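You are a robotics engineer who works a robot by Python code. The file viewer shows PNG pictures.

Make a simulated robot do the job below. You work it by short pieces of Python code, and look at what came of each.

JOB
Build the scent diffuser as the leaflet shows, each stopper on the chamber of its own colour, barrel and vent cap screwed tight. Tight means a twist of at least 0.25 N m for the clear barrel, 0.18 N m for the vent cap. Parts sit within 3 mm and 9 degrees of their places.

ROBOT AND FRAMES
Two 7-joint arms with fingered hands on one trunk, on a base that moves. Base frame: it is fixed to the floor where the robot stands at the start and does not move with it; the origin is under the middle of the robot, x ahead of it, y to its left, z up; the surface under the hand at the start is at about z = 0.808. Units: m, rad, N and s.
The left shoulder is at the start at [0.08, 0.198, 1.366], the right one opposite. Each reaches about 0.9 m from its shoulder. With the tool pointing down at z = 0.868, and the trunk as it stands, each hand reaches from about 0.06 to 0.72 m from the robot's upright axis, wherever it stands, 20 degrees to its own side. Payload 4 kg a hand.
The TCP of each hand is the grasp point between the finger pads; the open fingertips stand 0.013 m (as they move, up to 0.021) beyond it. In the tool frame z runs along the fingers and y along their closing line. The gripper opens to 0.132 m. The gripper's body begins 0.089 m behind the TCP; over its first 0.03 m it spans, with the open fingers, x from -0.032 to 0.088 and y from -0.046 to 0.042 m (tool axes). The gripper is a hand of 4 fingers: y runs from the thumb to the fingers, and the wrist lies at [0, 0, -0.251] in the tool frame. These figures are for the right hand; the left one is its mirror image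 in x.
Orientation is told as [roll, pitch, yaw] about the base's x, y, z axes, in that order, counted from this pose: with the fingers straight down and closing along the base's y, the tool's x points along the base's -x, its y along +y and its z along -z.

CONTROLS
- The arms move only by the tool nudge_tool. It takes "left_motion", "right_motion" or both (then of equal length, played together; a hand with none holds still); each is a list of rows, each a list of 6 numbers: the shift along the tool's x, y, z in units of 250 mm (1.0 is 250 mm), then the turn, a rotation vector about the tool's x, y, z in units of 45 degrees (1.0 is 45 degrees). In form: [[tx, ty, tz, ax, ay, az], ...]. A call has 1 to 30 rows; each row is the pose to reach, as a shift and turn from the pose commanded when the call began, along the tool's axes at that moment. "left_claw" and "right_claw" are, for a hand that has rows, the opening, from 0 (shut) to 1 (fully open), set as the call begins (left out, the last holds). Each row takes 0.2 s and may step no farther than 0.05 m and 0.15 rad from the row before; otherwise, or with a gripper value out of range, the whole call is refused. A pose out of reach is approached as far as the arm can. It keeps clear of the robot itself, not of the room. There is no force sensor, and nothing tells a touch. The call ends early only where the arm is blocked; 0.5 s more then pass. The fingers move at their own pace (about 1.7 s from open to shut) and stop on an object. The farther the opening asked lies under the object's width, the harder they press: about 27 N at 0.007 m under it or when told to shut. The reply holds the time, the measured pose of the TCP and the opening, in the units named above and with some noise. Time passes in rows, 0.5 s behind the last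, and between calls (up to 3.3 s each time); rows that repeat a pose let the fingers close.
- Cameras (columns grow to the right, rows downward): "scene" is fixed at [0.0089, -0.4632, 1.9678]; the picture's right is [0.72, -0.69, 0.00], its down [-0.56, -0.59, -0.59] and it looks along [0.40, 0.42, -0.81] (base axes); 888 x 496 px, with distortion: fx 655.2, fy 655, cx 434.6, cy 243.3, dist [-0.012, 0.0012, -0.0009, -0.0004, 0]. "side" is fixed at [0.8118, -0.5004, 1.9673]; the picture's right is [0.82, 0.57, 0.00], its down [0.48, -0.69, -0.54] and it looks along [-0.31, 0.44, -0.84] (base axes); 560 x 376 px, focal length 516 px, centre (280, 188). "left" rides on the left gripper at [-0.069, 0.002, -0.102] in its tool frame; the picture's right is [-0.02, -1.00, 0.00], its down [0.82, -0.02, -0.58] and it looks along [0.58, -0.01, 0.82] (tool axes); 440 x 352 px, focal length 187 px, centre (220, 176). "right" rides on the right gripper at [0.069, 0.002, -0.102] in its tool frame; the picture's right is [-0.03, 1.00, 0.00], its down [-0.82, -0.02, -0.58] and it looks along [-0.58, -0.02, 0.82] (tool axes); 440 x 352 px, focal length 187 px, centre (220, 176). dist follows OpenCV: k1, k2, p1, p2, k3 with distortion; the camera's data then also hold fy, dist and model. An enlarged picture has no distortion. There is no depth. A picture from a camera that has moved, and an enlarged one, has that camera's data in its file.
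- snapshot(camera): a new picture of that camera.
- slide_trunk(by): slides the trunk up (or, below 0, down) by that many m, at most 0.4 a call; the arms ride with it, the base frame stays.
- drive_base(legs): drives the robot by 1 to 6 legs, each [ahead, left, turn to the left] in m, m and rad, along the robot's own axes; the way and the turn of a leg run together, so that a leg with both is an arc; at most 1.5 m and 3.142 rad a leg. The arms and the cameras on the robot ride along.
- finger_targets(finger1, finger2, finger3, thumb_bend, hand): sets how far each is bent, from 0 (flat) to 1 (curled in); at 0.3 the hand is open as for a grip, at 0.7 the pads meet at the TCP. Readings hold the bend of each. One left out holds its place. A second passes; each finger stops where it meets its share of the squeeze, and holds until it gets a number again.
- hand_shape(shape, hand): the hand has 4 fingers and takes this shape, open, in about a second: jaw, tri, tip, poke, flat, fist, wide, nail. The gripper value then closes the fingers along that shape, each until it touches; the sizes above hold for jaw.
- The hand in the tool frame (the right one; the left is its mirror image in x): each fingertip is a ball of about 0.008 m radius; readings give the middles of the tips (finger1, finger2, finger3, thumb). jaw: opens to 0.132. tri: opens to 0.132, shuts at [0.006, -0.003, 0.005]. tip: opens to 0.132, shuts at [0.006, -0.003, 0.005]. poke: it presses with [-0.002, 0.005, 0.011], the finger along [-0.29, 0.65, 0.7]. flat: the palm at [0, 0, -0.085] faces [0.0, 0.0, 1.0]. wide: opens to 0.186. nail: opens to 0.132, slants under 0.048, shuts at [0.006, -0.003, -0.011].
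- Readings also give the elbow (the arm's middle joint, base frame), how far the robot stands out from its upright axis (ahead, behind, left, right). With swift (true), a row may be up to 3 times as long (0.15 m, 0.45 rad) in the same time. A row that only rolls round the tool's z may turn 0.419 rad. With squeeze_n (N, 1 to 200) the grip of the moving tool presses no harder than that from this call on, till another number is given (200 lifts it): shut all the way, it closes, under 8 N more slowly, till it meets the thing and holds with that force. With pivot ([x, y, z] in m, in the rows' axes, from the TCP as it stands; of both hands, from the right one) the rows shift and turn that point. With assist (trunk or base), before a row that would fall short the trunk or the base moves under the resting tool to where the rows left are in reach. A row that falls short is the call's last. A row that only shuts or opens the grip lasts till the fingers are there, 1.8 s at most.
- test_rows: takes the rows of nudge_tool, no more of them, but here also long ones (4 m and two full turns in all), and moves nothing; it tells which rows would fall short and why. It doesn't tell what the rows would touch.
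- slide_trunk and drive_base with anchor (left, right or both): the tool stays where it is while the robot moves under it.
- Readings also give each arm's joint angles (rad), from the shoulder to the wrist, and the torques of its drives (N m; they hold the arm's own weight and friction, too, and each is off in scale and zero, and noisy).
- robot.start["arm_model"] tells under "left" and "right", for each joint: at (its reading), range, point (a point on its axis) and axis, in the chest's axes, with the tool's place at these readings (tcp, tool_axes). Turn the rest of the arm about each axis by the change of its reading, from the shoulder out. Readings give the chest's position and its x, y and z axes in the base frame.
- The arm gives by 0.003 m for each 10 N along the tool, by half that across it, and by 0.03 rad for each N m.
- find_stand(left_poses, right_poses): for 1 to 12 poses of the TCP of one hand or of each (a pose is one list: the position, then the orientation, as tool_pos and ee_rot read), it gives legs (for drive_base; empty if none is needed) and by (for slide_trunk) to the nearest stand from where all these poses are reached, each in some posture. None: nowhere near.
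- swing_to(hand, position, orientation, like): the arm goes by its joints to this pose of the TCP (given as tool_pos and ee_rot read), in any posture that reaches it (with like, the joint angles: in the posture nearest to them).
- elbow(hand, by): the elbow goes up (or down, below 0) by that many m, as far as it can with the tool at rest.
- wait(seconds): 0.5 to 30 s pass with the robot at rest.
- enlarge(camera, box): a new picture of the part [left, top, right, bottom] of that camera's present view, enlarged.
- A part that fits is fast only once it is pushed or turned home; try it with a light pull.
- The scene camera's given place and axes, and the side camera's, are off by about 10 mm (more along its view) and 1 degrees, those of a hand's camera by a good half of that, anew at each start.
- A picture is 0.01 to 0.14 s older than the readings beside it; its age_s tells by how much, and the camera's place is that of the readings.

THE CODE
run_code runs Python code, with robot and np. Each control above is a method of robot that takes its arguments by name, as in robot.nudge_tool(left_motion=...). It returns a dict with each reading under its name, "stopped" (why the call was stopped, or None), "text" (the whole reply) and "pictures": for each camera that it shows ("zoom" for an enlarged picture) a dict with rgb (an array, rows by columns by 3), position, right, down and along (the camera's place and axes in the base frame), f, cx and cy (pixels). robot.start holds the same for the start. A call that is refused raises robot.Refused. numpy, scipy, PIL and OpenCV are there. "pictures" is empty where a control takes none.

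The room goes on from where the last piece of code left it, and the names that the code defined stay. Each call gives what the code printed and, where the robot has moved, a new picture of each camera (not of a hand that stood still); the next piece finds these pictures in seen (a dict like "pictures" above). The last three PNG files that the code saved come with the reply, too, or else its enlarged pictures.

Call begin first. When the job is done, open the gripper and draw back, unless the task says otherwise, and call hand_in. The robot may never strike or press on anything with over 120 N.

Request:
begin()

```text
The code runs in /workdir/runs/start0.
clock: 0.0
left_tool_pos: [0.391, 0.3952, 1.0164]
left_ee_rot: [0.002, -0.001, 0.001]
left_grip_width: 0.132
left_shape: jaw
left_bend: [0.3, 0.3, 0.3, 0.3]
left_fingertips: [[-0.0182, 0.0744, 0.0048], [0.0179, 0.0745, 0.0042], [0.0174, -0.0737, 0.0051], [-0.018, -0.074, 0.0046]]
left_joint angles: [0.565, -0.576, 1.649, 0.922, 1.101, -2.646, 2.107]
left_joint torques: [0.17, 8.11, 12.17, 3.89, -0.04, 0.09, -0.09]
left_elbow: [0.1421, 0.2364, 1.1761]
right_tool_pos: [0.3899, 0.0141, 1.0168]
right_ee_rot: [-0.001, -0.002, -0.001]
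right_grip_width: 0.132
right_shape: jaw
right_bend: [0.3, 0.3, 0.3, 0.3]
right_fingertips: [[0.0188, 0.0741, 0.0055], [-0.0178, 0.074, 0.0051], [-0.018, -0.0746, 0.0041], [0.0174, -0.0738, 0.0048]]
right_joint angles: [-0.602, -0.466, 1.478, 1.047, 1.847, 2.859, 0.88]
right_joint torques: [-0.26, 5.39, 9.34, 5.62, -0.07, 0.01, -0.25]
right_elbow: [0.1509, -0.1521, 1.1555]
trunk travel left (down, up): [-0.775, 0.065]
robot x, y, heading: [0.0023, 0.0022, -0.0]
stands out: [0.486, 0.275, 0.479, 0.32]
chest position: [0.0021, 0.0014, 1.3654]
chest axes: [[1.0, 0.0, -0.0014], [0.0, 1.0, -0.0008], [0.0014, 0.0008, 1.0]]
at 0 s; pictures: scene, right, left, side
```

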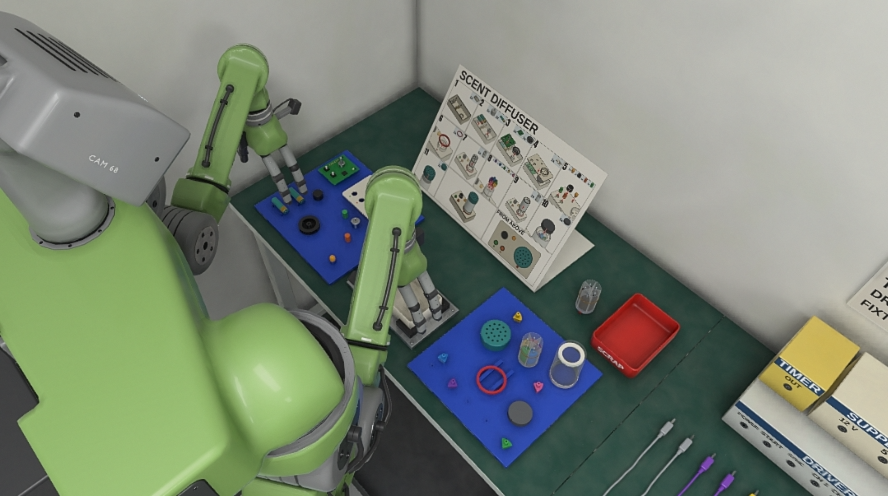

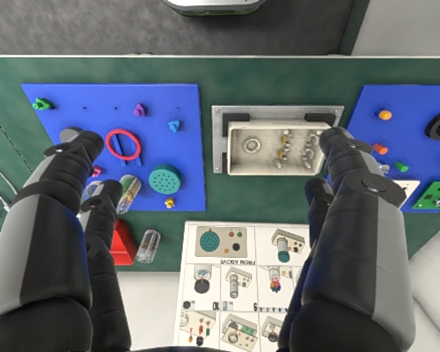

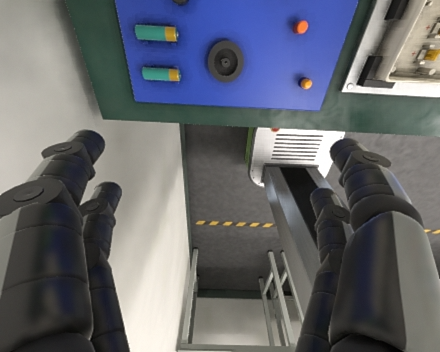

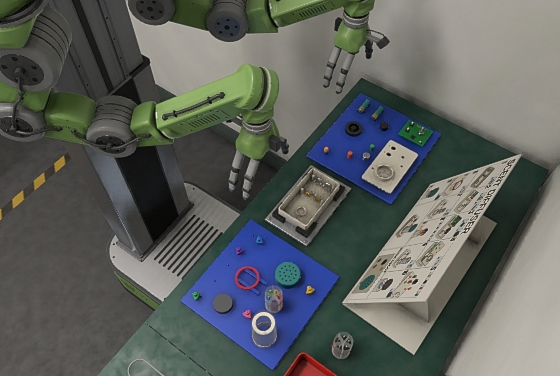

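```python
from PIL import Image
import cv2, json
def save(pic,name,scale=1):
    a=pic['rgb'] if isinstance(pic,dict) else pic
    im=Image.fromarray(np.asarray(a).astype(np.uint8))
    if scale!=1: im=im.resize((int(im.width*scale),int(im.height*scale)),Image.LANCZOS)
    im.save(name)
r=robot.enlarge(camera='scene',box=[405,55,615,300])
print(r['text']); z=r['pictures']['zoom']; print({k:(v if k!='rgb' else v.shape) for k,v in z.items()})
save(z,'a.png')
print(robot.start.keys())
print(json.dumps(robot.start['arm_model'],default=str))
for c,p in robot.start['pictures'].items(): print(c,{k:(v if k!='rgb' else v.shape) for k,v in p.items()})
```

```text
2.03 times; it has an f, cx and cy of its own
{'position': array([ 0.0089, -0.4632,  1.9678]), 'right': array([ 0.7247, -0.689 ,  0.    ]), 'down': array([-0.5585, -0.5874, -0.5857]), 'along': array([ 0.4036,  0.4245, -0.8105]), 'f': 1330.4, 'cx': 290.5, 'cy': 382.7, 'age_s': 0.092, 'rgb': (498, 888, 3)}
dict_keys(['stopped', 'text', 'clock', 'left_tool_pos', 'left_ee_rot', 'left_grip_width', 'left_shape', 'left_bend', 'left_fingertips', 'left_joint angles', 'left_joint torques', 'left_elbow', 'right_tool_pos', 'right_ee_rot', 'right_grip_width', 'right_shape', 'right_bend', 'right_fingertips', 'right_joint angles', 'right_joint torques', 'right_elbow', 'trunk travel left (down, up)', 'robot x, y, heading', 'stands out', 'chest position', 'chest axes', 'pictures', 'arm_model'])
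{"left": {"at": [0.56531, -0.57526, 1.64881, 0.92136, 1.10113, -2.64574, 2.10661], "range": [[-1.8675, 1.8675], [-1.15192, 2.16421], [-0.45379, 1.65806], [0.03491, 2.56563], [-2.86234, 2.86234], [-2.86234, 2.86234], [-3.00197, 3.00197]], "point": [[0.078, 0.1963, 0.1005], [0.0781, 0.1964, 0.0004], [0.0011, 0.1476, -0.1407], [0.1404, 0.2359, -0.1888], [0.228, 0.2915, -0.1813], [0.3876, 0.3927, -0.0956], [0.3878, 0.3929, -0.1656]], "axis": [[-0.0014, -0.0008, 1.0], [0.5357, -0.8444, 0.0], [0.5357, -0.8444, 0.0], [0.5357, -0.8444, 0.0], [-0.769, -0.4879, -0.413], [-0.444, -0.7458, 0.4966], [-0.0029, -0.003, 1.0]], "slides": [false, false, false, false, false, false, false], "tcp": [0.3883, 0.3935, -0.3469], "tool_axes": [[-1.0, 0.0007, -0.0029], [0.0007, 1.0, 0.003], [0.0029, 0.003, -1.0]]}, "right": {"at": [-0.60266, -0.4653, 1.47882, 1.04737, 1.84708, 2.85972, 0.8793], "range": [[-1.8675, 1.8675], [-1.15192, 2.16421], [-0.45379, 1.65806], [0.03491, 2.56563], [-2.86234, 2.86234], [-2.86234, 2.86234], [-3.00197, 3.00197]], "point": [[0.078, -0.1988, 0.1001], [0.0781, -0.1987, 0.0001], [0.0162, -0.2413, -0.1501], [0.1494, -0.1496, -0.2081], [0.2343, -0.0912, -0.1938], [0.385, 0.0125, -0.0958], [0.3851, 0.0126, -0.1658]], "axis": [[0.0014, 0.0008, -1.0], [0.5669, -0.8238, 0.0001], [0.5669, -0.8238, 0.0001], [0.5669, -0.8238, 0.0001], [0.7262, 0.4998, 0.4721], [0.5533, 0.6675, -0.4983], [0.002, 0.0012, -1.0]], "slides": [false, false, false, false, false, false, false], "tcp": [0.3855, 0.0128, -0.3472], "tool_axes": [[-1.0, 0.0001, -0.002], [0.0001, 1.0, 0.0012], [0.002, 0.0012, -1.0]]}}
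scene {'position': array([ 0.0089, -0.4632,  1.9678]), 'right': array([ 0.7247, -0.689 ,  0.    ]), 'down': array([-0.5585, -0.5874, -0.5857]), 'along': array([ 0.4036,  0.4245, -0.8105]), 'f': 655.2, 'cx': 434.6, 'cy': 243.3, 'fy': 655.0, 'dist': array([-0.012 ,  0.0012, -0.0009, -0.0004,  0.    ]), 'model': 'radial', 'age_s': 0.092, 'rgb': (496, 888, 3)}
right {'position': array([0.3186, 0.0152, 1.1192]), 'right': array([ 0.0254,  0.9997, -0.0018]), 'down': array([ 0.8156, -0.0197,  0.5783]), 'along': array([ 0.578 , -0.0162, -0.8159]), 'f': 186.6, 'cx': 220.0, 'cy': 176.0, 'age_s': 0.062, 'rgb': (352, 440, 3)}
left {'position': array([0.4608, 0.3972, 1.1186]), 'right': array([ 0.0248, -0.9997, -0.0029]), 'down': array([-0.8163, -0.0219,  0.5771]), 'along': array([-0.577 , -0.012 , -0.8167]), 'f': 186.6, 'cx': 220.0, 'cy': 176.0, 'age_s': 0.088, 'rgb': (352, 440, 3)}
side {'position': array([ 0.8118, -0.5004,  1.9673]), 'right': array([0.8191, 0.5736, 0.    ]), 'down': array([ 0.4846, -0.692 , -0.535 ]), 'along': array([-0.3069,  0.4383, -0.8448]), 'f': 516.5, 'cx': 280.0, 'cy': 188.0, 'age_s': 0.074, 'rgb': (376, 560, 3)}
at 0 s; pictures: a.png
```

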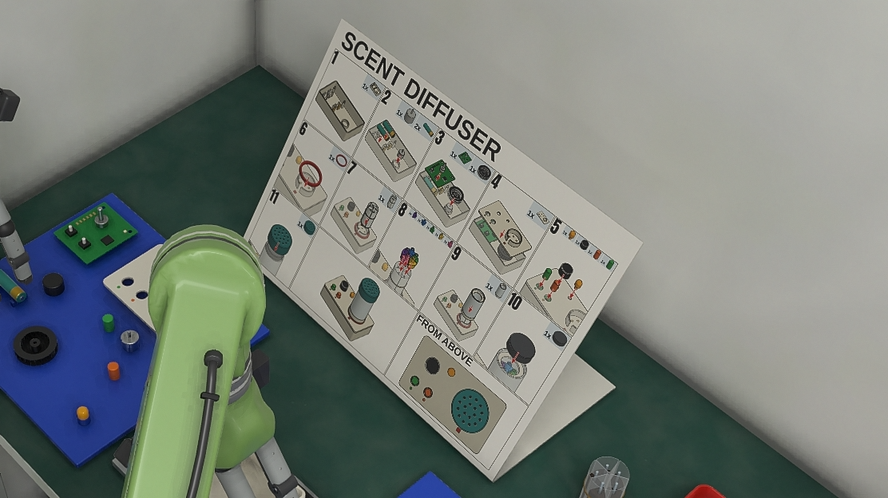

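```python
def K(p): return np.array([[p['f'],0,p['cx']],[0,p.get('fy',p['f']),p['cy']],[0,0,1.]])
def zoom(cam,box):
    return robot.enlarge(camera=cam,box=[int(b) for b in box])['pictures']['zoom']
z0=z
src=np.float32([[343,19],[643,241],[493,481],[243,243]])
W,H=2000,1500
Hm=cv2.getPerspectiveTransform(src,np.float32([[0,0],[W,0],[W,H],[0,H]]))
acc=np.zeros((H,W,3));wt=np.zeros((H,W,1))
tiles=[]
for (x,y) in [(410,60),(400,125),(480,110),(480,165),(440,190),(460,215)]:
    t=zoom('scene',[x,y,x+148,y+82]);tiles.append(t)
    M=Hm@K(z0)@np.linalg.inv(K(t))
    im=cv2.warpPerspective(t['rgb'].astype(np.float32),M,(W,H),flags=cv2.INTER_CUBIC)
    m=np.zeros(t['rgb'].shape[:2],np.float32);m[3:-3,3:-3]=1
    m=cv2.warpPerspective(m,M,(W,H))[...,None]
    acc+=im*m;wt+=m
    print(t['f'])
leaf=np.clip(acc/np.maximum(wt,1e-6),0,255)
save(leaf[:800,:1200],'a.png');save(leaf[:800,800:],'b.png');save(leaf[600:,:],'c.png',0.8)
```

```text
3928.9
3928.9
3922.4
3924.5
3928.9
3924.5
at 0 s; pictures: a.png, b.png, c.png
```

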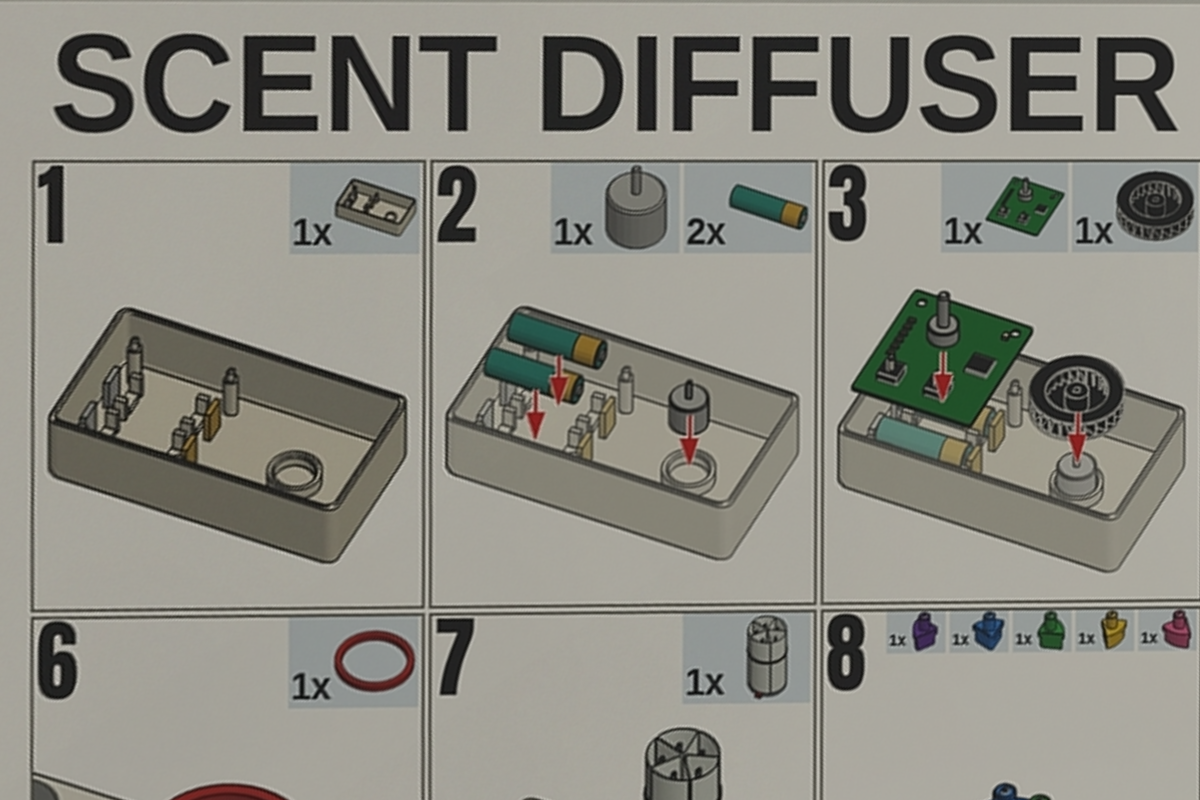

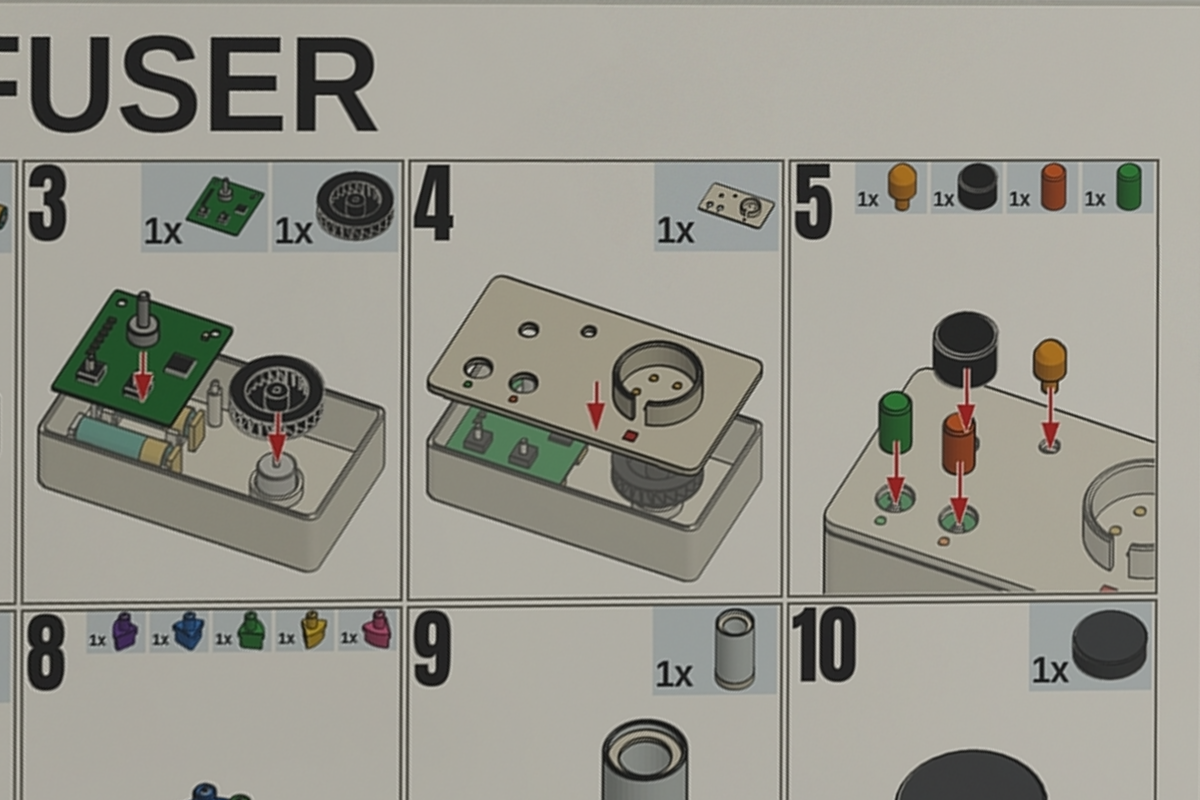

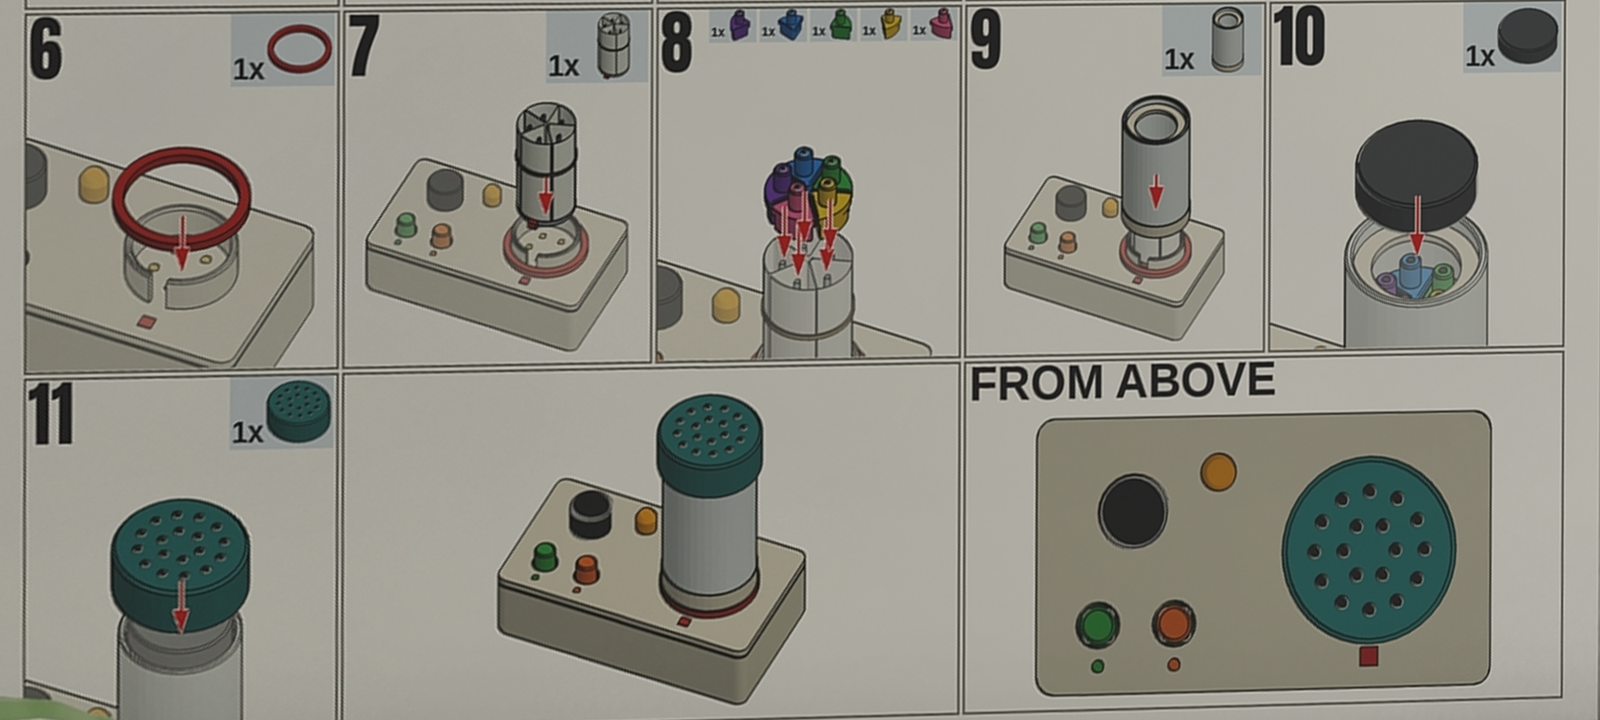

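```python
a=zoom('scene',[255,140,405,290]);save(a,'a.png',1.5)
b=zoom('side',[300,85,445,210]);save(b,'b.png',2)
c=zoom('side',[255,160,360,250]);save(c,'c.png',2)
print(a['rgb'].shape,b['rgb'].shape,c['rgb'].shape,a['f'],b['f'],c['f'])
```

```text
(498, 888, 3) (376, 560, 3) (376, 560, 3) 2174.5 1553.7 2157.9
at 0 s; pictures: a.png, b.png, c.png
```

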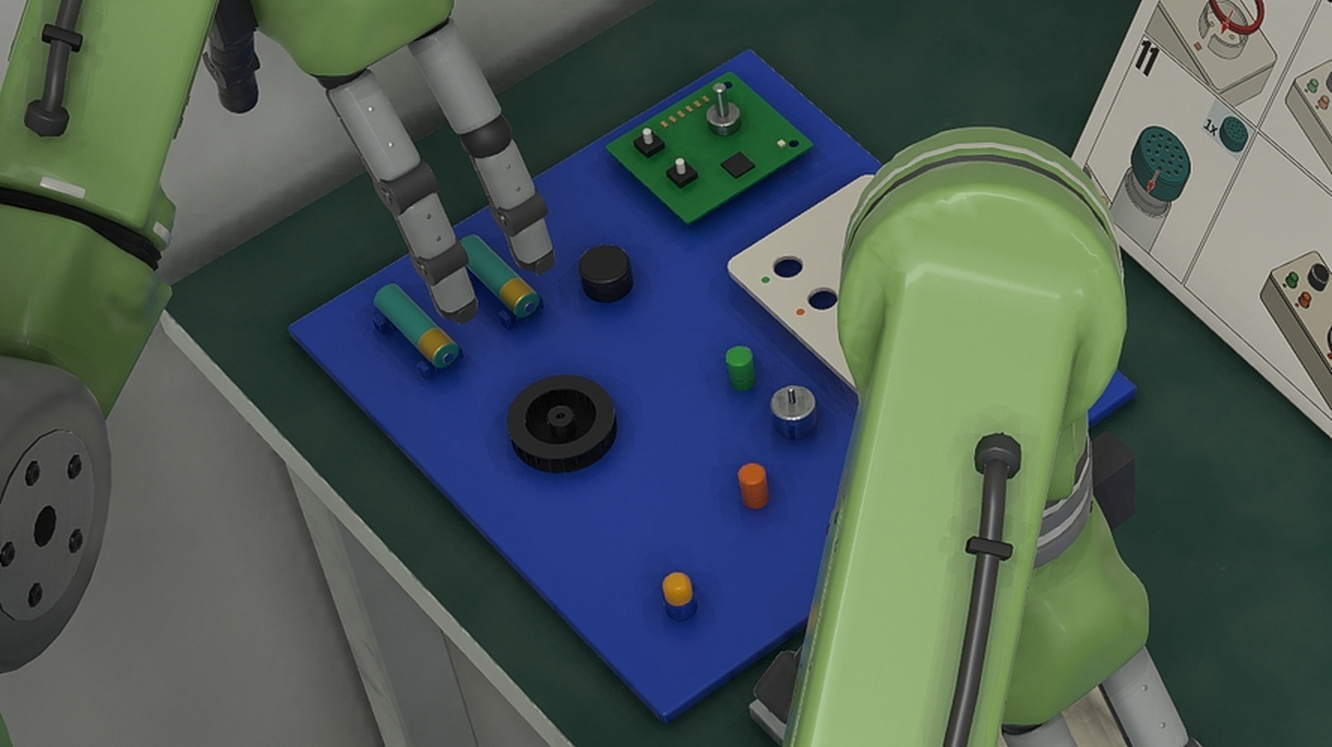

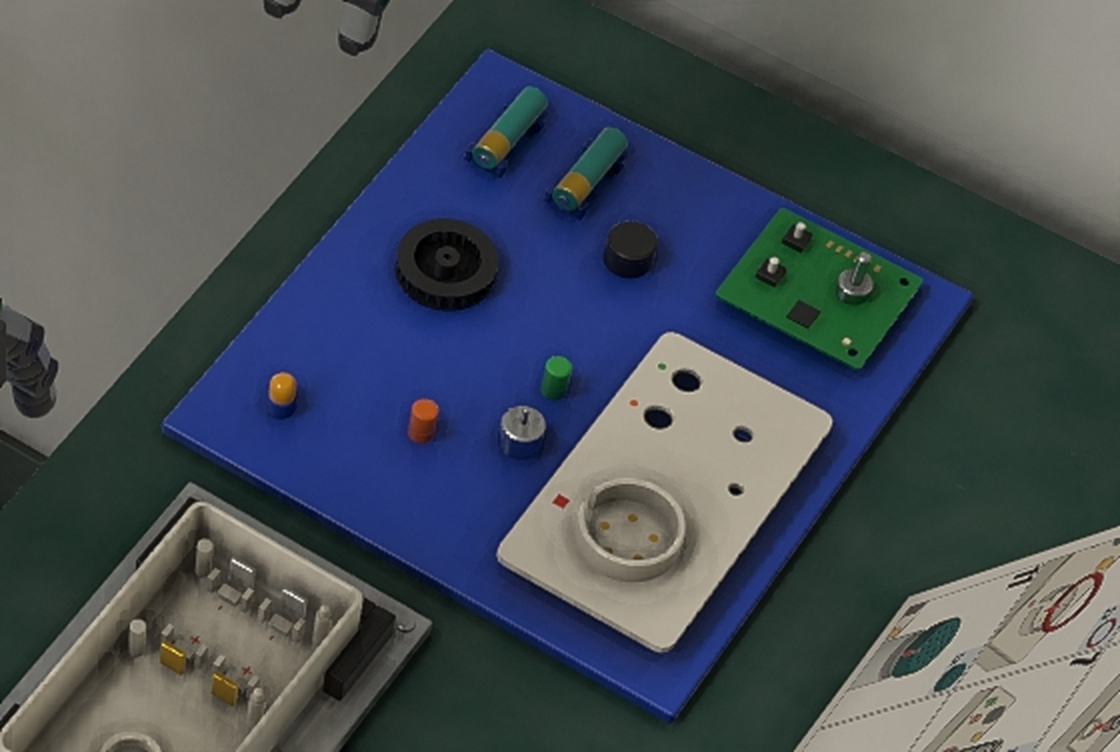

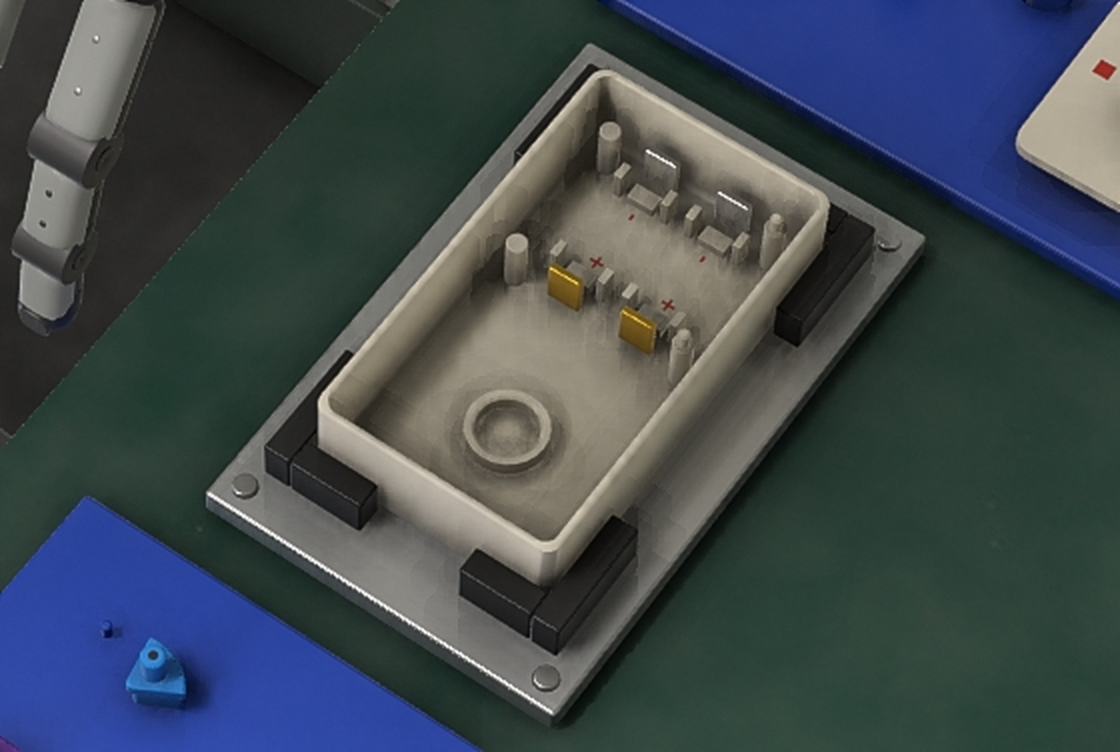

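```python
a=zoom('scene',[470,270,620,400]);save(a,'a.png',1.6)
b=zoom('right',[205,90,350,190]);save(b,'b.png',2.5)
c=zoom('right',[60,90,210,230]);save(c,'c.png',2.5)
print(a['rgb'].shape,b['rgb'].shape,c['rgb'].shape,a['f'],b['f'],c['f'])
```

```text
(498, 888, 3) (352, 440, 3) (352, 440, 3) 2501.2 566.3 469.2
at 0 s; pictures: a.png, b.png, c.png
```

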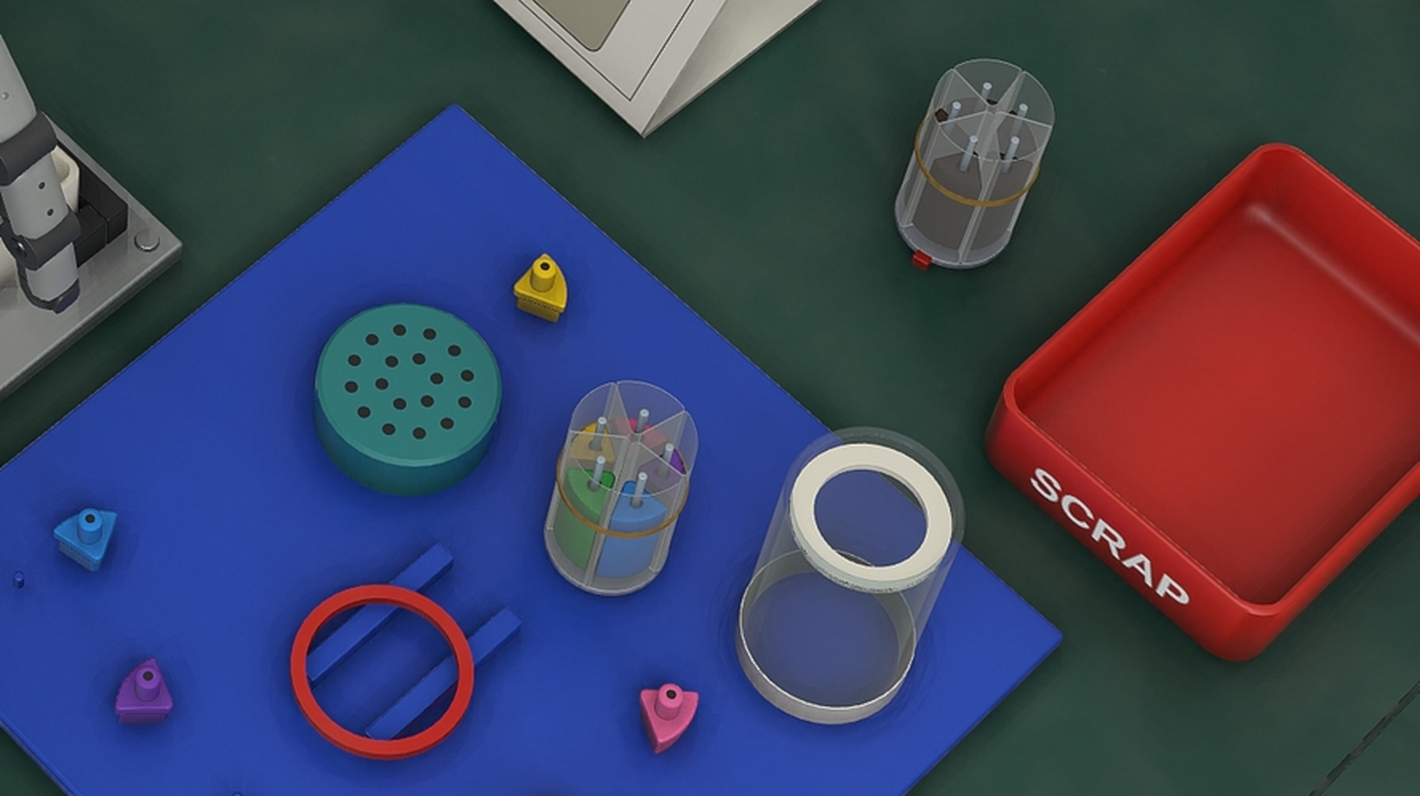

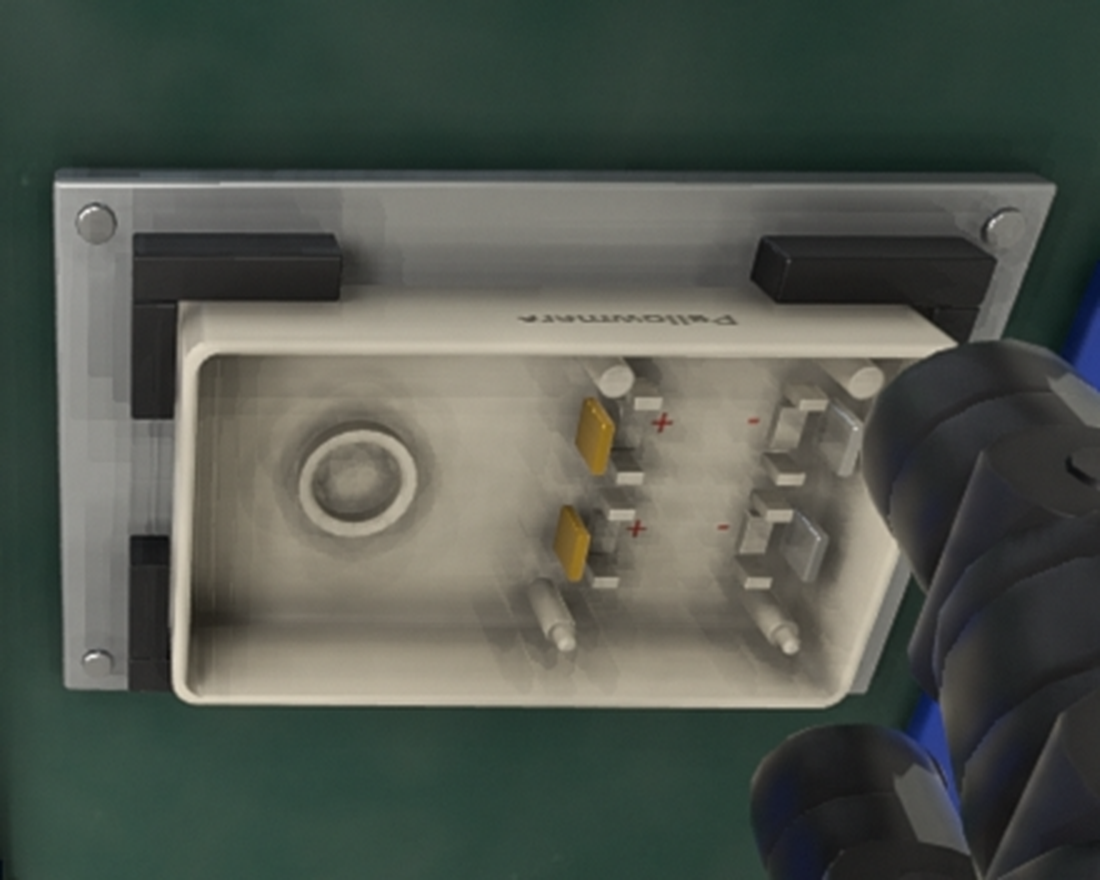

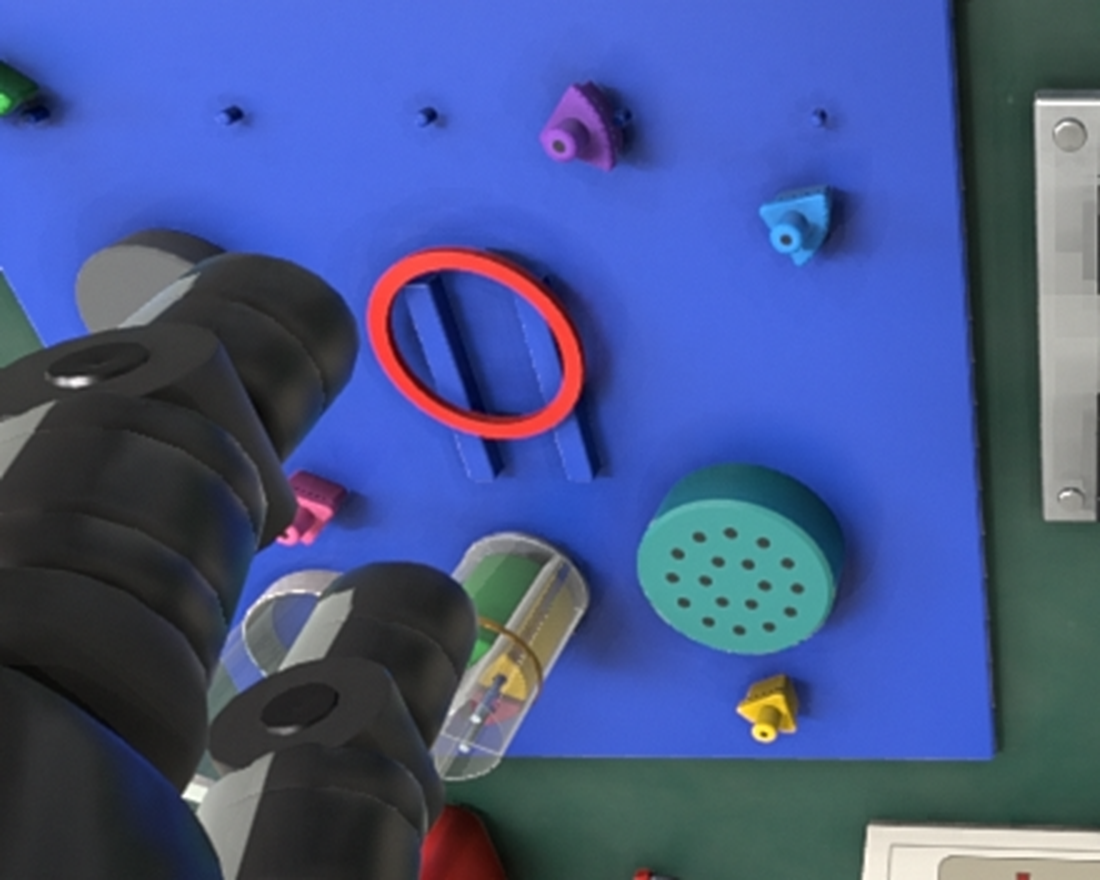

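```python
import time
from scipy.spatial.transform import Rotation as Rot
from scipy.optimize import least_squares
np.set_printoptions(precision=4,suppress=True,linewidth=160)
R0=np.diag([-1.,1,-1])
def rpy2R(e): return Rot.from_euler('xyz',e).as_matrix()@R0
def R2rpy(R): return Rot.from_matrix(R@R0).as_euler('xyz')
def camR(p):
    R=np.array([p['right'],p['down'],p['along']]).T
    u,s,vt=np.linalg.svd(R);return u@vt
def ray0(p,uv):
    d=camR(p)@np.array([(uv[0]-p['cx'])/p['f'],(uv[1]-p['cy'])/p['f'],1]);return np.array(p['position']),d/np.linalg.norm(d)
def onz0(p,uv,z):
    o,d=ray0(p,uv);return o+d*(z-o[2])/d[2]
S=robot.start['pictures']
for n,c,uv in [('Rmat far-left','right',(206,211)),('Rmat near-left','right',(199,84)),('Rmat near-right','right',(21,84)),('plate','right',(211,106)),('plate','right',(344,106)),('plate','right',(213,173)),('leaflet bottom','right',(185,222)),
  ('Lmat','scene',(254,207)),('Lmat','scene',(331,284)),('Lmat','scene',(346,151)),('Lmat','scene',(424,219)),('Rmat','scene',(504,288)),('Rmat','scene',(602,373)),('Rmat','scene',(505,466)),('Rmat','scene',(408,366)),('table corner','scene',(419,87)),('table corner','scene',(229,203)),('leafb','scene',(535,292)),('cart2','scene',(586,307))]:
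    print(n,c,onz0(S[c],uv,0.808))
r=robot.snapshot(camera='right');print(r.keys(),r['text'])
L=[robot.wait(seconds=0.5) for i in range(8)]
for k in ['right_tool_pos','right_ee_rot','left_tool_pos','left_ee_rot','right_joint torques','right_joint angles','robot x, y, heading','chest position','right_grip_width']:
    a=np.array([l[k] for l in L]);print(k,a.mean(0),a.std(0,ddof=1))
print(L[0]['right_tool_pos'],L[0]['right_ee_rot'],L[0]['right_joint angles'],L[0]['clock'],L[-1]['clock'])
```

```text
Rmat far-left right [ 0.6394 -0.0265  0.808 ]
Rmat near-left right [ 0.3675 -0.0184  0.808 ]
Rmat near-right right [ 0.3607 -0.2885  0.808 ]
plate right [ 0.4002 -0.002   0.808 ]
plate right [0.4056 0.2125 0.808 ]
plate right [ 0.5313 -0.0049  0.808 ]
leaflet bottom right [ 0.6767 -0.0812  0.808 ]
Lmat scene [0.3588 0.5012 0.808 ]
Lmat scene [0.3572 0.2174 0.808 ]
Lmat scene [0.6211 0.4933 0.808 ]
Lmat scene [0.6155 0.2094 0.808 ]
Rmat scene [ 0.612  -0.0385  0.808 ]
Rmat scene [ 0.6075 -0.2978  0.808 ]
Rmat scene [ 0.3439 -0.29    0.808 ]
Rmat scene [ 0.3487 -0.0316  0.808 ]
table corner scene [0.9072 0.5414 0.808 ]
table corner scene [0.3242 0.5504 0.808 ]
leafb scene [ 0.6514 -0.0894  0.808 ]
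cart2 scene [ 0.6998 -0.1849  0.808 ]
dict_keys(['stopped', 'text', 'taken', 'pictures']) taken
right_tool_pos [0.3902 0.0143 1.0173] [0. 0. 0.]
right_ee_rot [-0.003  0.    -0.001] [0. 0. 0.]
left_tool_pos [0.3914 0.3953 1.0165] [0. 0. 0.]
left_ee_rot [0.    0.001 0.001] [0. 0. 0.]
right_joint torques [-0.3488  5.5162  9.4375  5.5675 -0.0688 -0.005  -0.2487] [0.0851 0.1222 0.1354 0.0944 0.0136 0.0193 0.0125]
right_joint angles [-0.602  -0.4639  1.482   1.0417  1.845   2.861   0.878 ] [0.     0.0004 0.     0.0007 0.     0.     0.    ]
robot x, y, heading [0.0023 0.0022 0.    ] [0. 0. 0.]
chest position [0.0021 0.0015 1.3654] [0. 0. 0.]
right_grip_width 0.132 0.0
[0.3902, 0.0143, 1.0172] [-0.003, 0.0, -0.001] [-0.602, -0.463, 1.482, 1.04, 1.845, 2.861, 0.878] 0.5 4.1
at 4 s; pictures: scene, side
```

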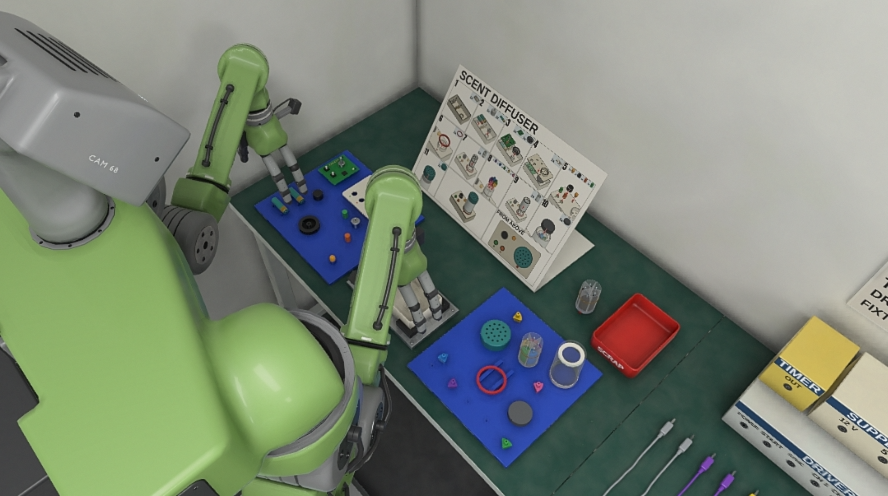

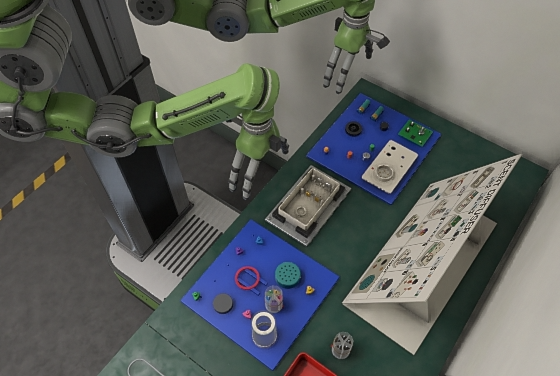

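```python
ST={'r':L[-1]}
def meas(h,r=None):
    r=r or ST['r'];return np.array(r[h+'_tool_pos'],float),rpy2R(r[h+'_ee_rot'])
CMD={h:[meas(h)[0],R0.copy()] for h in('left','right')}
def upd(r):
    ST['r']=r
    if r.get('stopped'): print('STOPPED:',r['stopped'])
    return r
def Ryaw(deg,tx=0,ty=0): return Rot.from_euler('xy',[tx,ty],degrees=True).as_matrix()@Rot.from_euler('z',deg,degrees=True).as_matrix()@R0
def rowsfor(h,poses):
    p0,Rc=CMD[h]
    return [list(map(float,np.r_[Rc.T@(p-p0)/0.25,Rot.from_matrix(Rc.T@R).as_rotvec()/(np.pi/4)])) for p,R in poses]
def play(h,poses,claw=None,**kw):
    for i in range(0,len(poses),30):
        ch=poses[i:i+30]
        # keep each call's total turn under 170 deg
        a={h+'_motion':rowsfor(h,ch)}
        if claw is not None: a[h+'_claw']=float(claw)
        r=upd(robot.nudge_tool(**a,**kw))
        if r.get('stopped'):
            CMD[h]=list(meas(h));print(r['text'][:600]);return r
        CMD[h]=[np.array(ch[-1][0],float),ch[-1][1].copy()]
    return r
def interp(p0,Ra,p1,Rb,step=0.03,astep=0.12,rv=None):
    if rv is None: rv=Rot.from_matrix(Rb@Ra.T).as_rotvec()
    n=max(1,int(np.ceil(np.linalg.norm(p1-p0)/step-1e-9)),int(np.ceil(np.linalg.norm(rv)/astep-1e-9)))
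    return [(p0+(p1-p0)*k/n,Rot.from_rotvec(rv*k/n).as_matrix()@Ra) for k in range(1,n+1)]
def go(h,p=None,R=None,step=0.03,astep=0.1,claw=None,hold=0,v=True,**kw):
    p0,Ra=CMD[h]
    p=p0.copy() if p is None else np.array(p,float);R=Ra if R is None else R
    ps=interp(p0,Ra,p,R,step,astep);ps+= [ps[-1]]*hold
    r=play(h,ps,claw,**kw)
    if v: rep(h)
    return r
def rep(h):
    p,R=meas(h);r=ST['r']
    print(h,'p',p,'err mm',np.round((p-CMD[h][0])*1e3,1),'rot err mrad',np.round(Rot.from_matrix(R@CMD[h][1].T).as_rotvec()*1e3,0),'w',r[h+'_grip_width'],'q',np.round(r[h+'_joint angles'],2))
def test(h,p,R):
    r=robot.test_rows(**{h+'_motion':rowsfor(h,[(np.array(p,float),R)])});return r['text']
print(test('right',[0.47,-0.10,0.96],Ryaw(0)))
for y in (-170,-135,-90,90,135,170): print(y,test('right',[0.47,-0.10,0.96],Ryaw(y)))
for y in (-170,-135,-90,0,90,135,170): print('L',y,test('left',[0.47,0.33,0.96],Ryaw(y)))
r=go('right',[0.50,-0.10,0.97],Ryaw(0))
print(r['text']); print(r['pictures'].keys())
```

```text
every row is in reach
right fingertips at the last pose, as now bent (base frame): [[0.449, -0.027, 0.955], [0.485, -0.027, 0.955], [0.485, -0.175, 0.955], [0.449, -0.175, 0.955]]
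-170 right hand would fall short: row 1 (row 1: joint 6, 7 at its end (1 is at the shoulder); short by 0.026 m and 0.541 rad; another posture of the arm reaches the last pose; with assist the robot looks for a place from which the rows are in reach)
right fingertips at the last pose, as now bent (base frame): [[0.498, -0.17, 0.955], [0.462, -0.177, 0.955], [0.437, -0.031, 0.955], [0.472, -0.025, 0.955]]
-135 every row is in reach
right fingertips at the last pose, as now bent (base frame): [[0.532, -0.14, 0.955], [0.507, -0.166, 0.955], [0.402, -0.061, 0.955], [0.428, -0.035, 0.955]]
-90 every row is in reach
right fingertips at the last pose, as now bent (base frame): [[0.541, -0.083, 0.955], [0.541, -0.119, 0.955], [0.393, -0.119, 0.955], [0.393, -0.083, 0.955]]
90 every row is in reach
right fingertips at the last pose, as now bent (base frame): [[0.393, -0.119, 0.955], [0.393, -0.083, 0.955], [0.541, -0.083, 0.955], [0.541, -0.119, 0.955]]
135 every row is in reach
right fingertips at the last pose, as now bent (base frame): [[0.428, -0.166, 0.955], [0.402, -0.14, 0.955], [0.507, -0.035, 0.955], [0.532, -0.061, 0.955]]
170 every row is in reach
right fingertips at the last pose, as now bent (base frame): [[0.472, -0.177, 0.955], [0.437, -0.17, 0.955], [0.462, -0.025, 0.955], [0.498, -0.031, 0.955]]
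L -170 every row is in reach
left fingertips at the last pose, as now bent (base frame): [[0.464, 0.253, 0.956], [0.499, 0.259, 0.956], [0.474, 0.405, 0.956], [0.438, 0.399, 0.956]]
L -135 every row is in reach
left fingertips at the last pose, as now bent (base frame): [[0.508, 0.264, 0.956], [0.534, 0.289, 0.956], [0.429, 0.394, 0.956], [0.404, 0.369, 0.956]]
L -90 every row is in reach
left fingertips at the last pose, as now bent (base frame): [[0.543, 0.311, 0.956], [0.543, 0.347, 0.956], [0.395, 0.347, 0.956], [0.395, 0.311, 0.956]]
L 0 every row is in reach
left fingertips at the last pose, as now bent (base frame): [[0.487, 0.403, 0.956], [0.451, 0.403, 0.956], [0.451, 0.255, 0.956], [0.487, 0.255, 0.956]]
L 90 left hand would fall short: row 1 (row 1: joint 3, 7 at its end (1 is at the shoulder); short by 0.042 m and 0.576 rad; another posture of the arm reaches the last pose; with assist the robot looks for a place from which the rows are in reach)
left fingertips at the last pose, as now bent (base frame): [[0.395, 0.347, 0.956], [0.395, 0.311, 0.956], [0.543, 0.311, 0.956], [0.543, 0.347, 0.956]]
L 135 left hand would fall short: row 1 (row 1: joint 3, 7 at its end (1 is at the shoulder); short by 0.068 m and 1.379 rad; another posture of the arm reaches the last pose; with assist the robot looks for a place from which the rows are in reach)
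left fingertips at the last pose, as now bent (base frame): [[0.404, 0.29, 0.956], [0.429, 0.264, 0.956], [0.534, 0.369, 0.956], [0.508, 0.394, 0.956]]
L 170 left hand would fall short: row 1 (row 1: joint 3, 7 at its end (1 is at the shoulder); short by 0.078 m and 1.99 rad; another posture of the arm reaches the last pose; with assist the robot looks for a place from which the rows are in reach)
left fingertips at the last pose, as now bent (base frame): [[0.438, 0.259, 0.956], [0.474, 0.253, 0.956], [0.499, 0.399, 0.956], [0.464, 0.405, 0.956]]
right p [ 0.4994 -0.1006  0.9699] err mm [-0.6 -0.6 -0.1] rot err mrad [ 1.  6. -0.] w 0.132 q [-0.23 -0.19  1.21  0.92  2.15  2.52  0.8 ]
clock: 5.7
left_tool_pos: [0.3914, 0.3948, 1.0162]
left_ee_rot: [0.002, 0.001, 0.001]
left_grip_width: 0.132
left_shape: jaw
left_bend: [0.3, 0.3, 0.3, 0.3]
left_fingertips: [[-0.0182, 0.0744, 0.0048], [0.0179, 0.0745, 0.0042], [0.0174, -0.0737, 0.0051], [-0.018, -0.074, 0.0046]]
left_joint angles: [0.567, -0.574, 1.63, 0.934, 1.091, -2.634, 2.096]
left_joint torques: [0.51, 7.94, 12.57, 4.31, -0.04, -0.01, -0.11]
left_elbow: [0.1425, 0.2371, 1.1814]
right_tool_pos: [0.4994, -0.1006, 0.9699]
right_ee_rot: [0.001, 0.006, 0.0]
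right_grip_width: 0.132
right_shape: jaw
right_bend: [0.3, 0.3, 0.3, 0.3]
right_fingertips: [[0.0188, 0.0741, 0.0055], [-0.0178, 0.074, 0.0051], [-0.018, -0.0746, 0.0041], [0.0174, -0.0738, 0.0048]]
right_joint angles: [-0.227, -0.192, 1.211, 0.916, 2.147, 2.517, 0.801]
right_joint torques: [-0.65, 7.13, 9.8, 5.69, -0.13, -0.08, -0.23]
right_elbow: [0.2027, -0.1678, 1.1486]
right joints allow a turn about the tool's z of: [2.443, -4.014]
trunk travel left (down, up): [-0.775, 0.065]
robot x, y, heading: [0.0023, 0.0022, -0.0]
stands out: [0.56, 0.275, 0.478, 0.279]
chest position: [0.0027, 0.0014, 1.3702]
chest axes: [[1.0, 0.0, -0.0023], [0.0, 1.0, -0.0004], [0.0023, 0.0004, 1.0]]
dict_keys([])
at 6 s; pictures: scene, right, side
```

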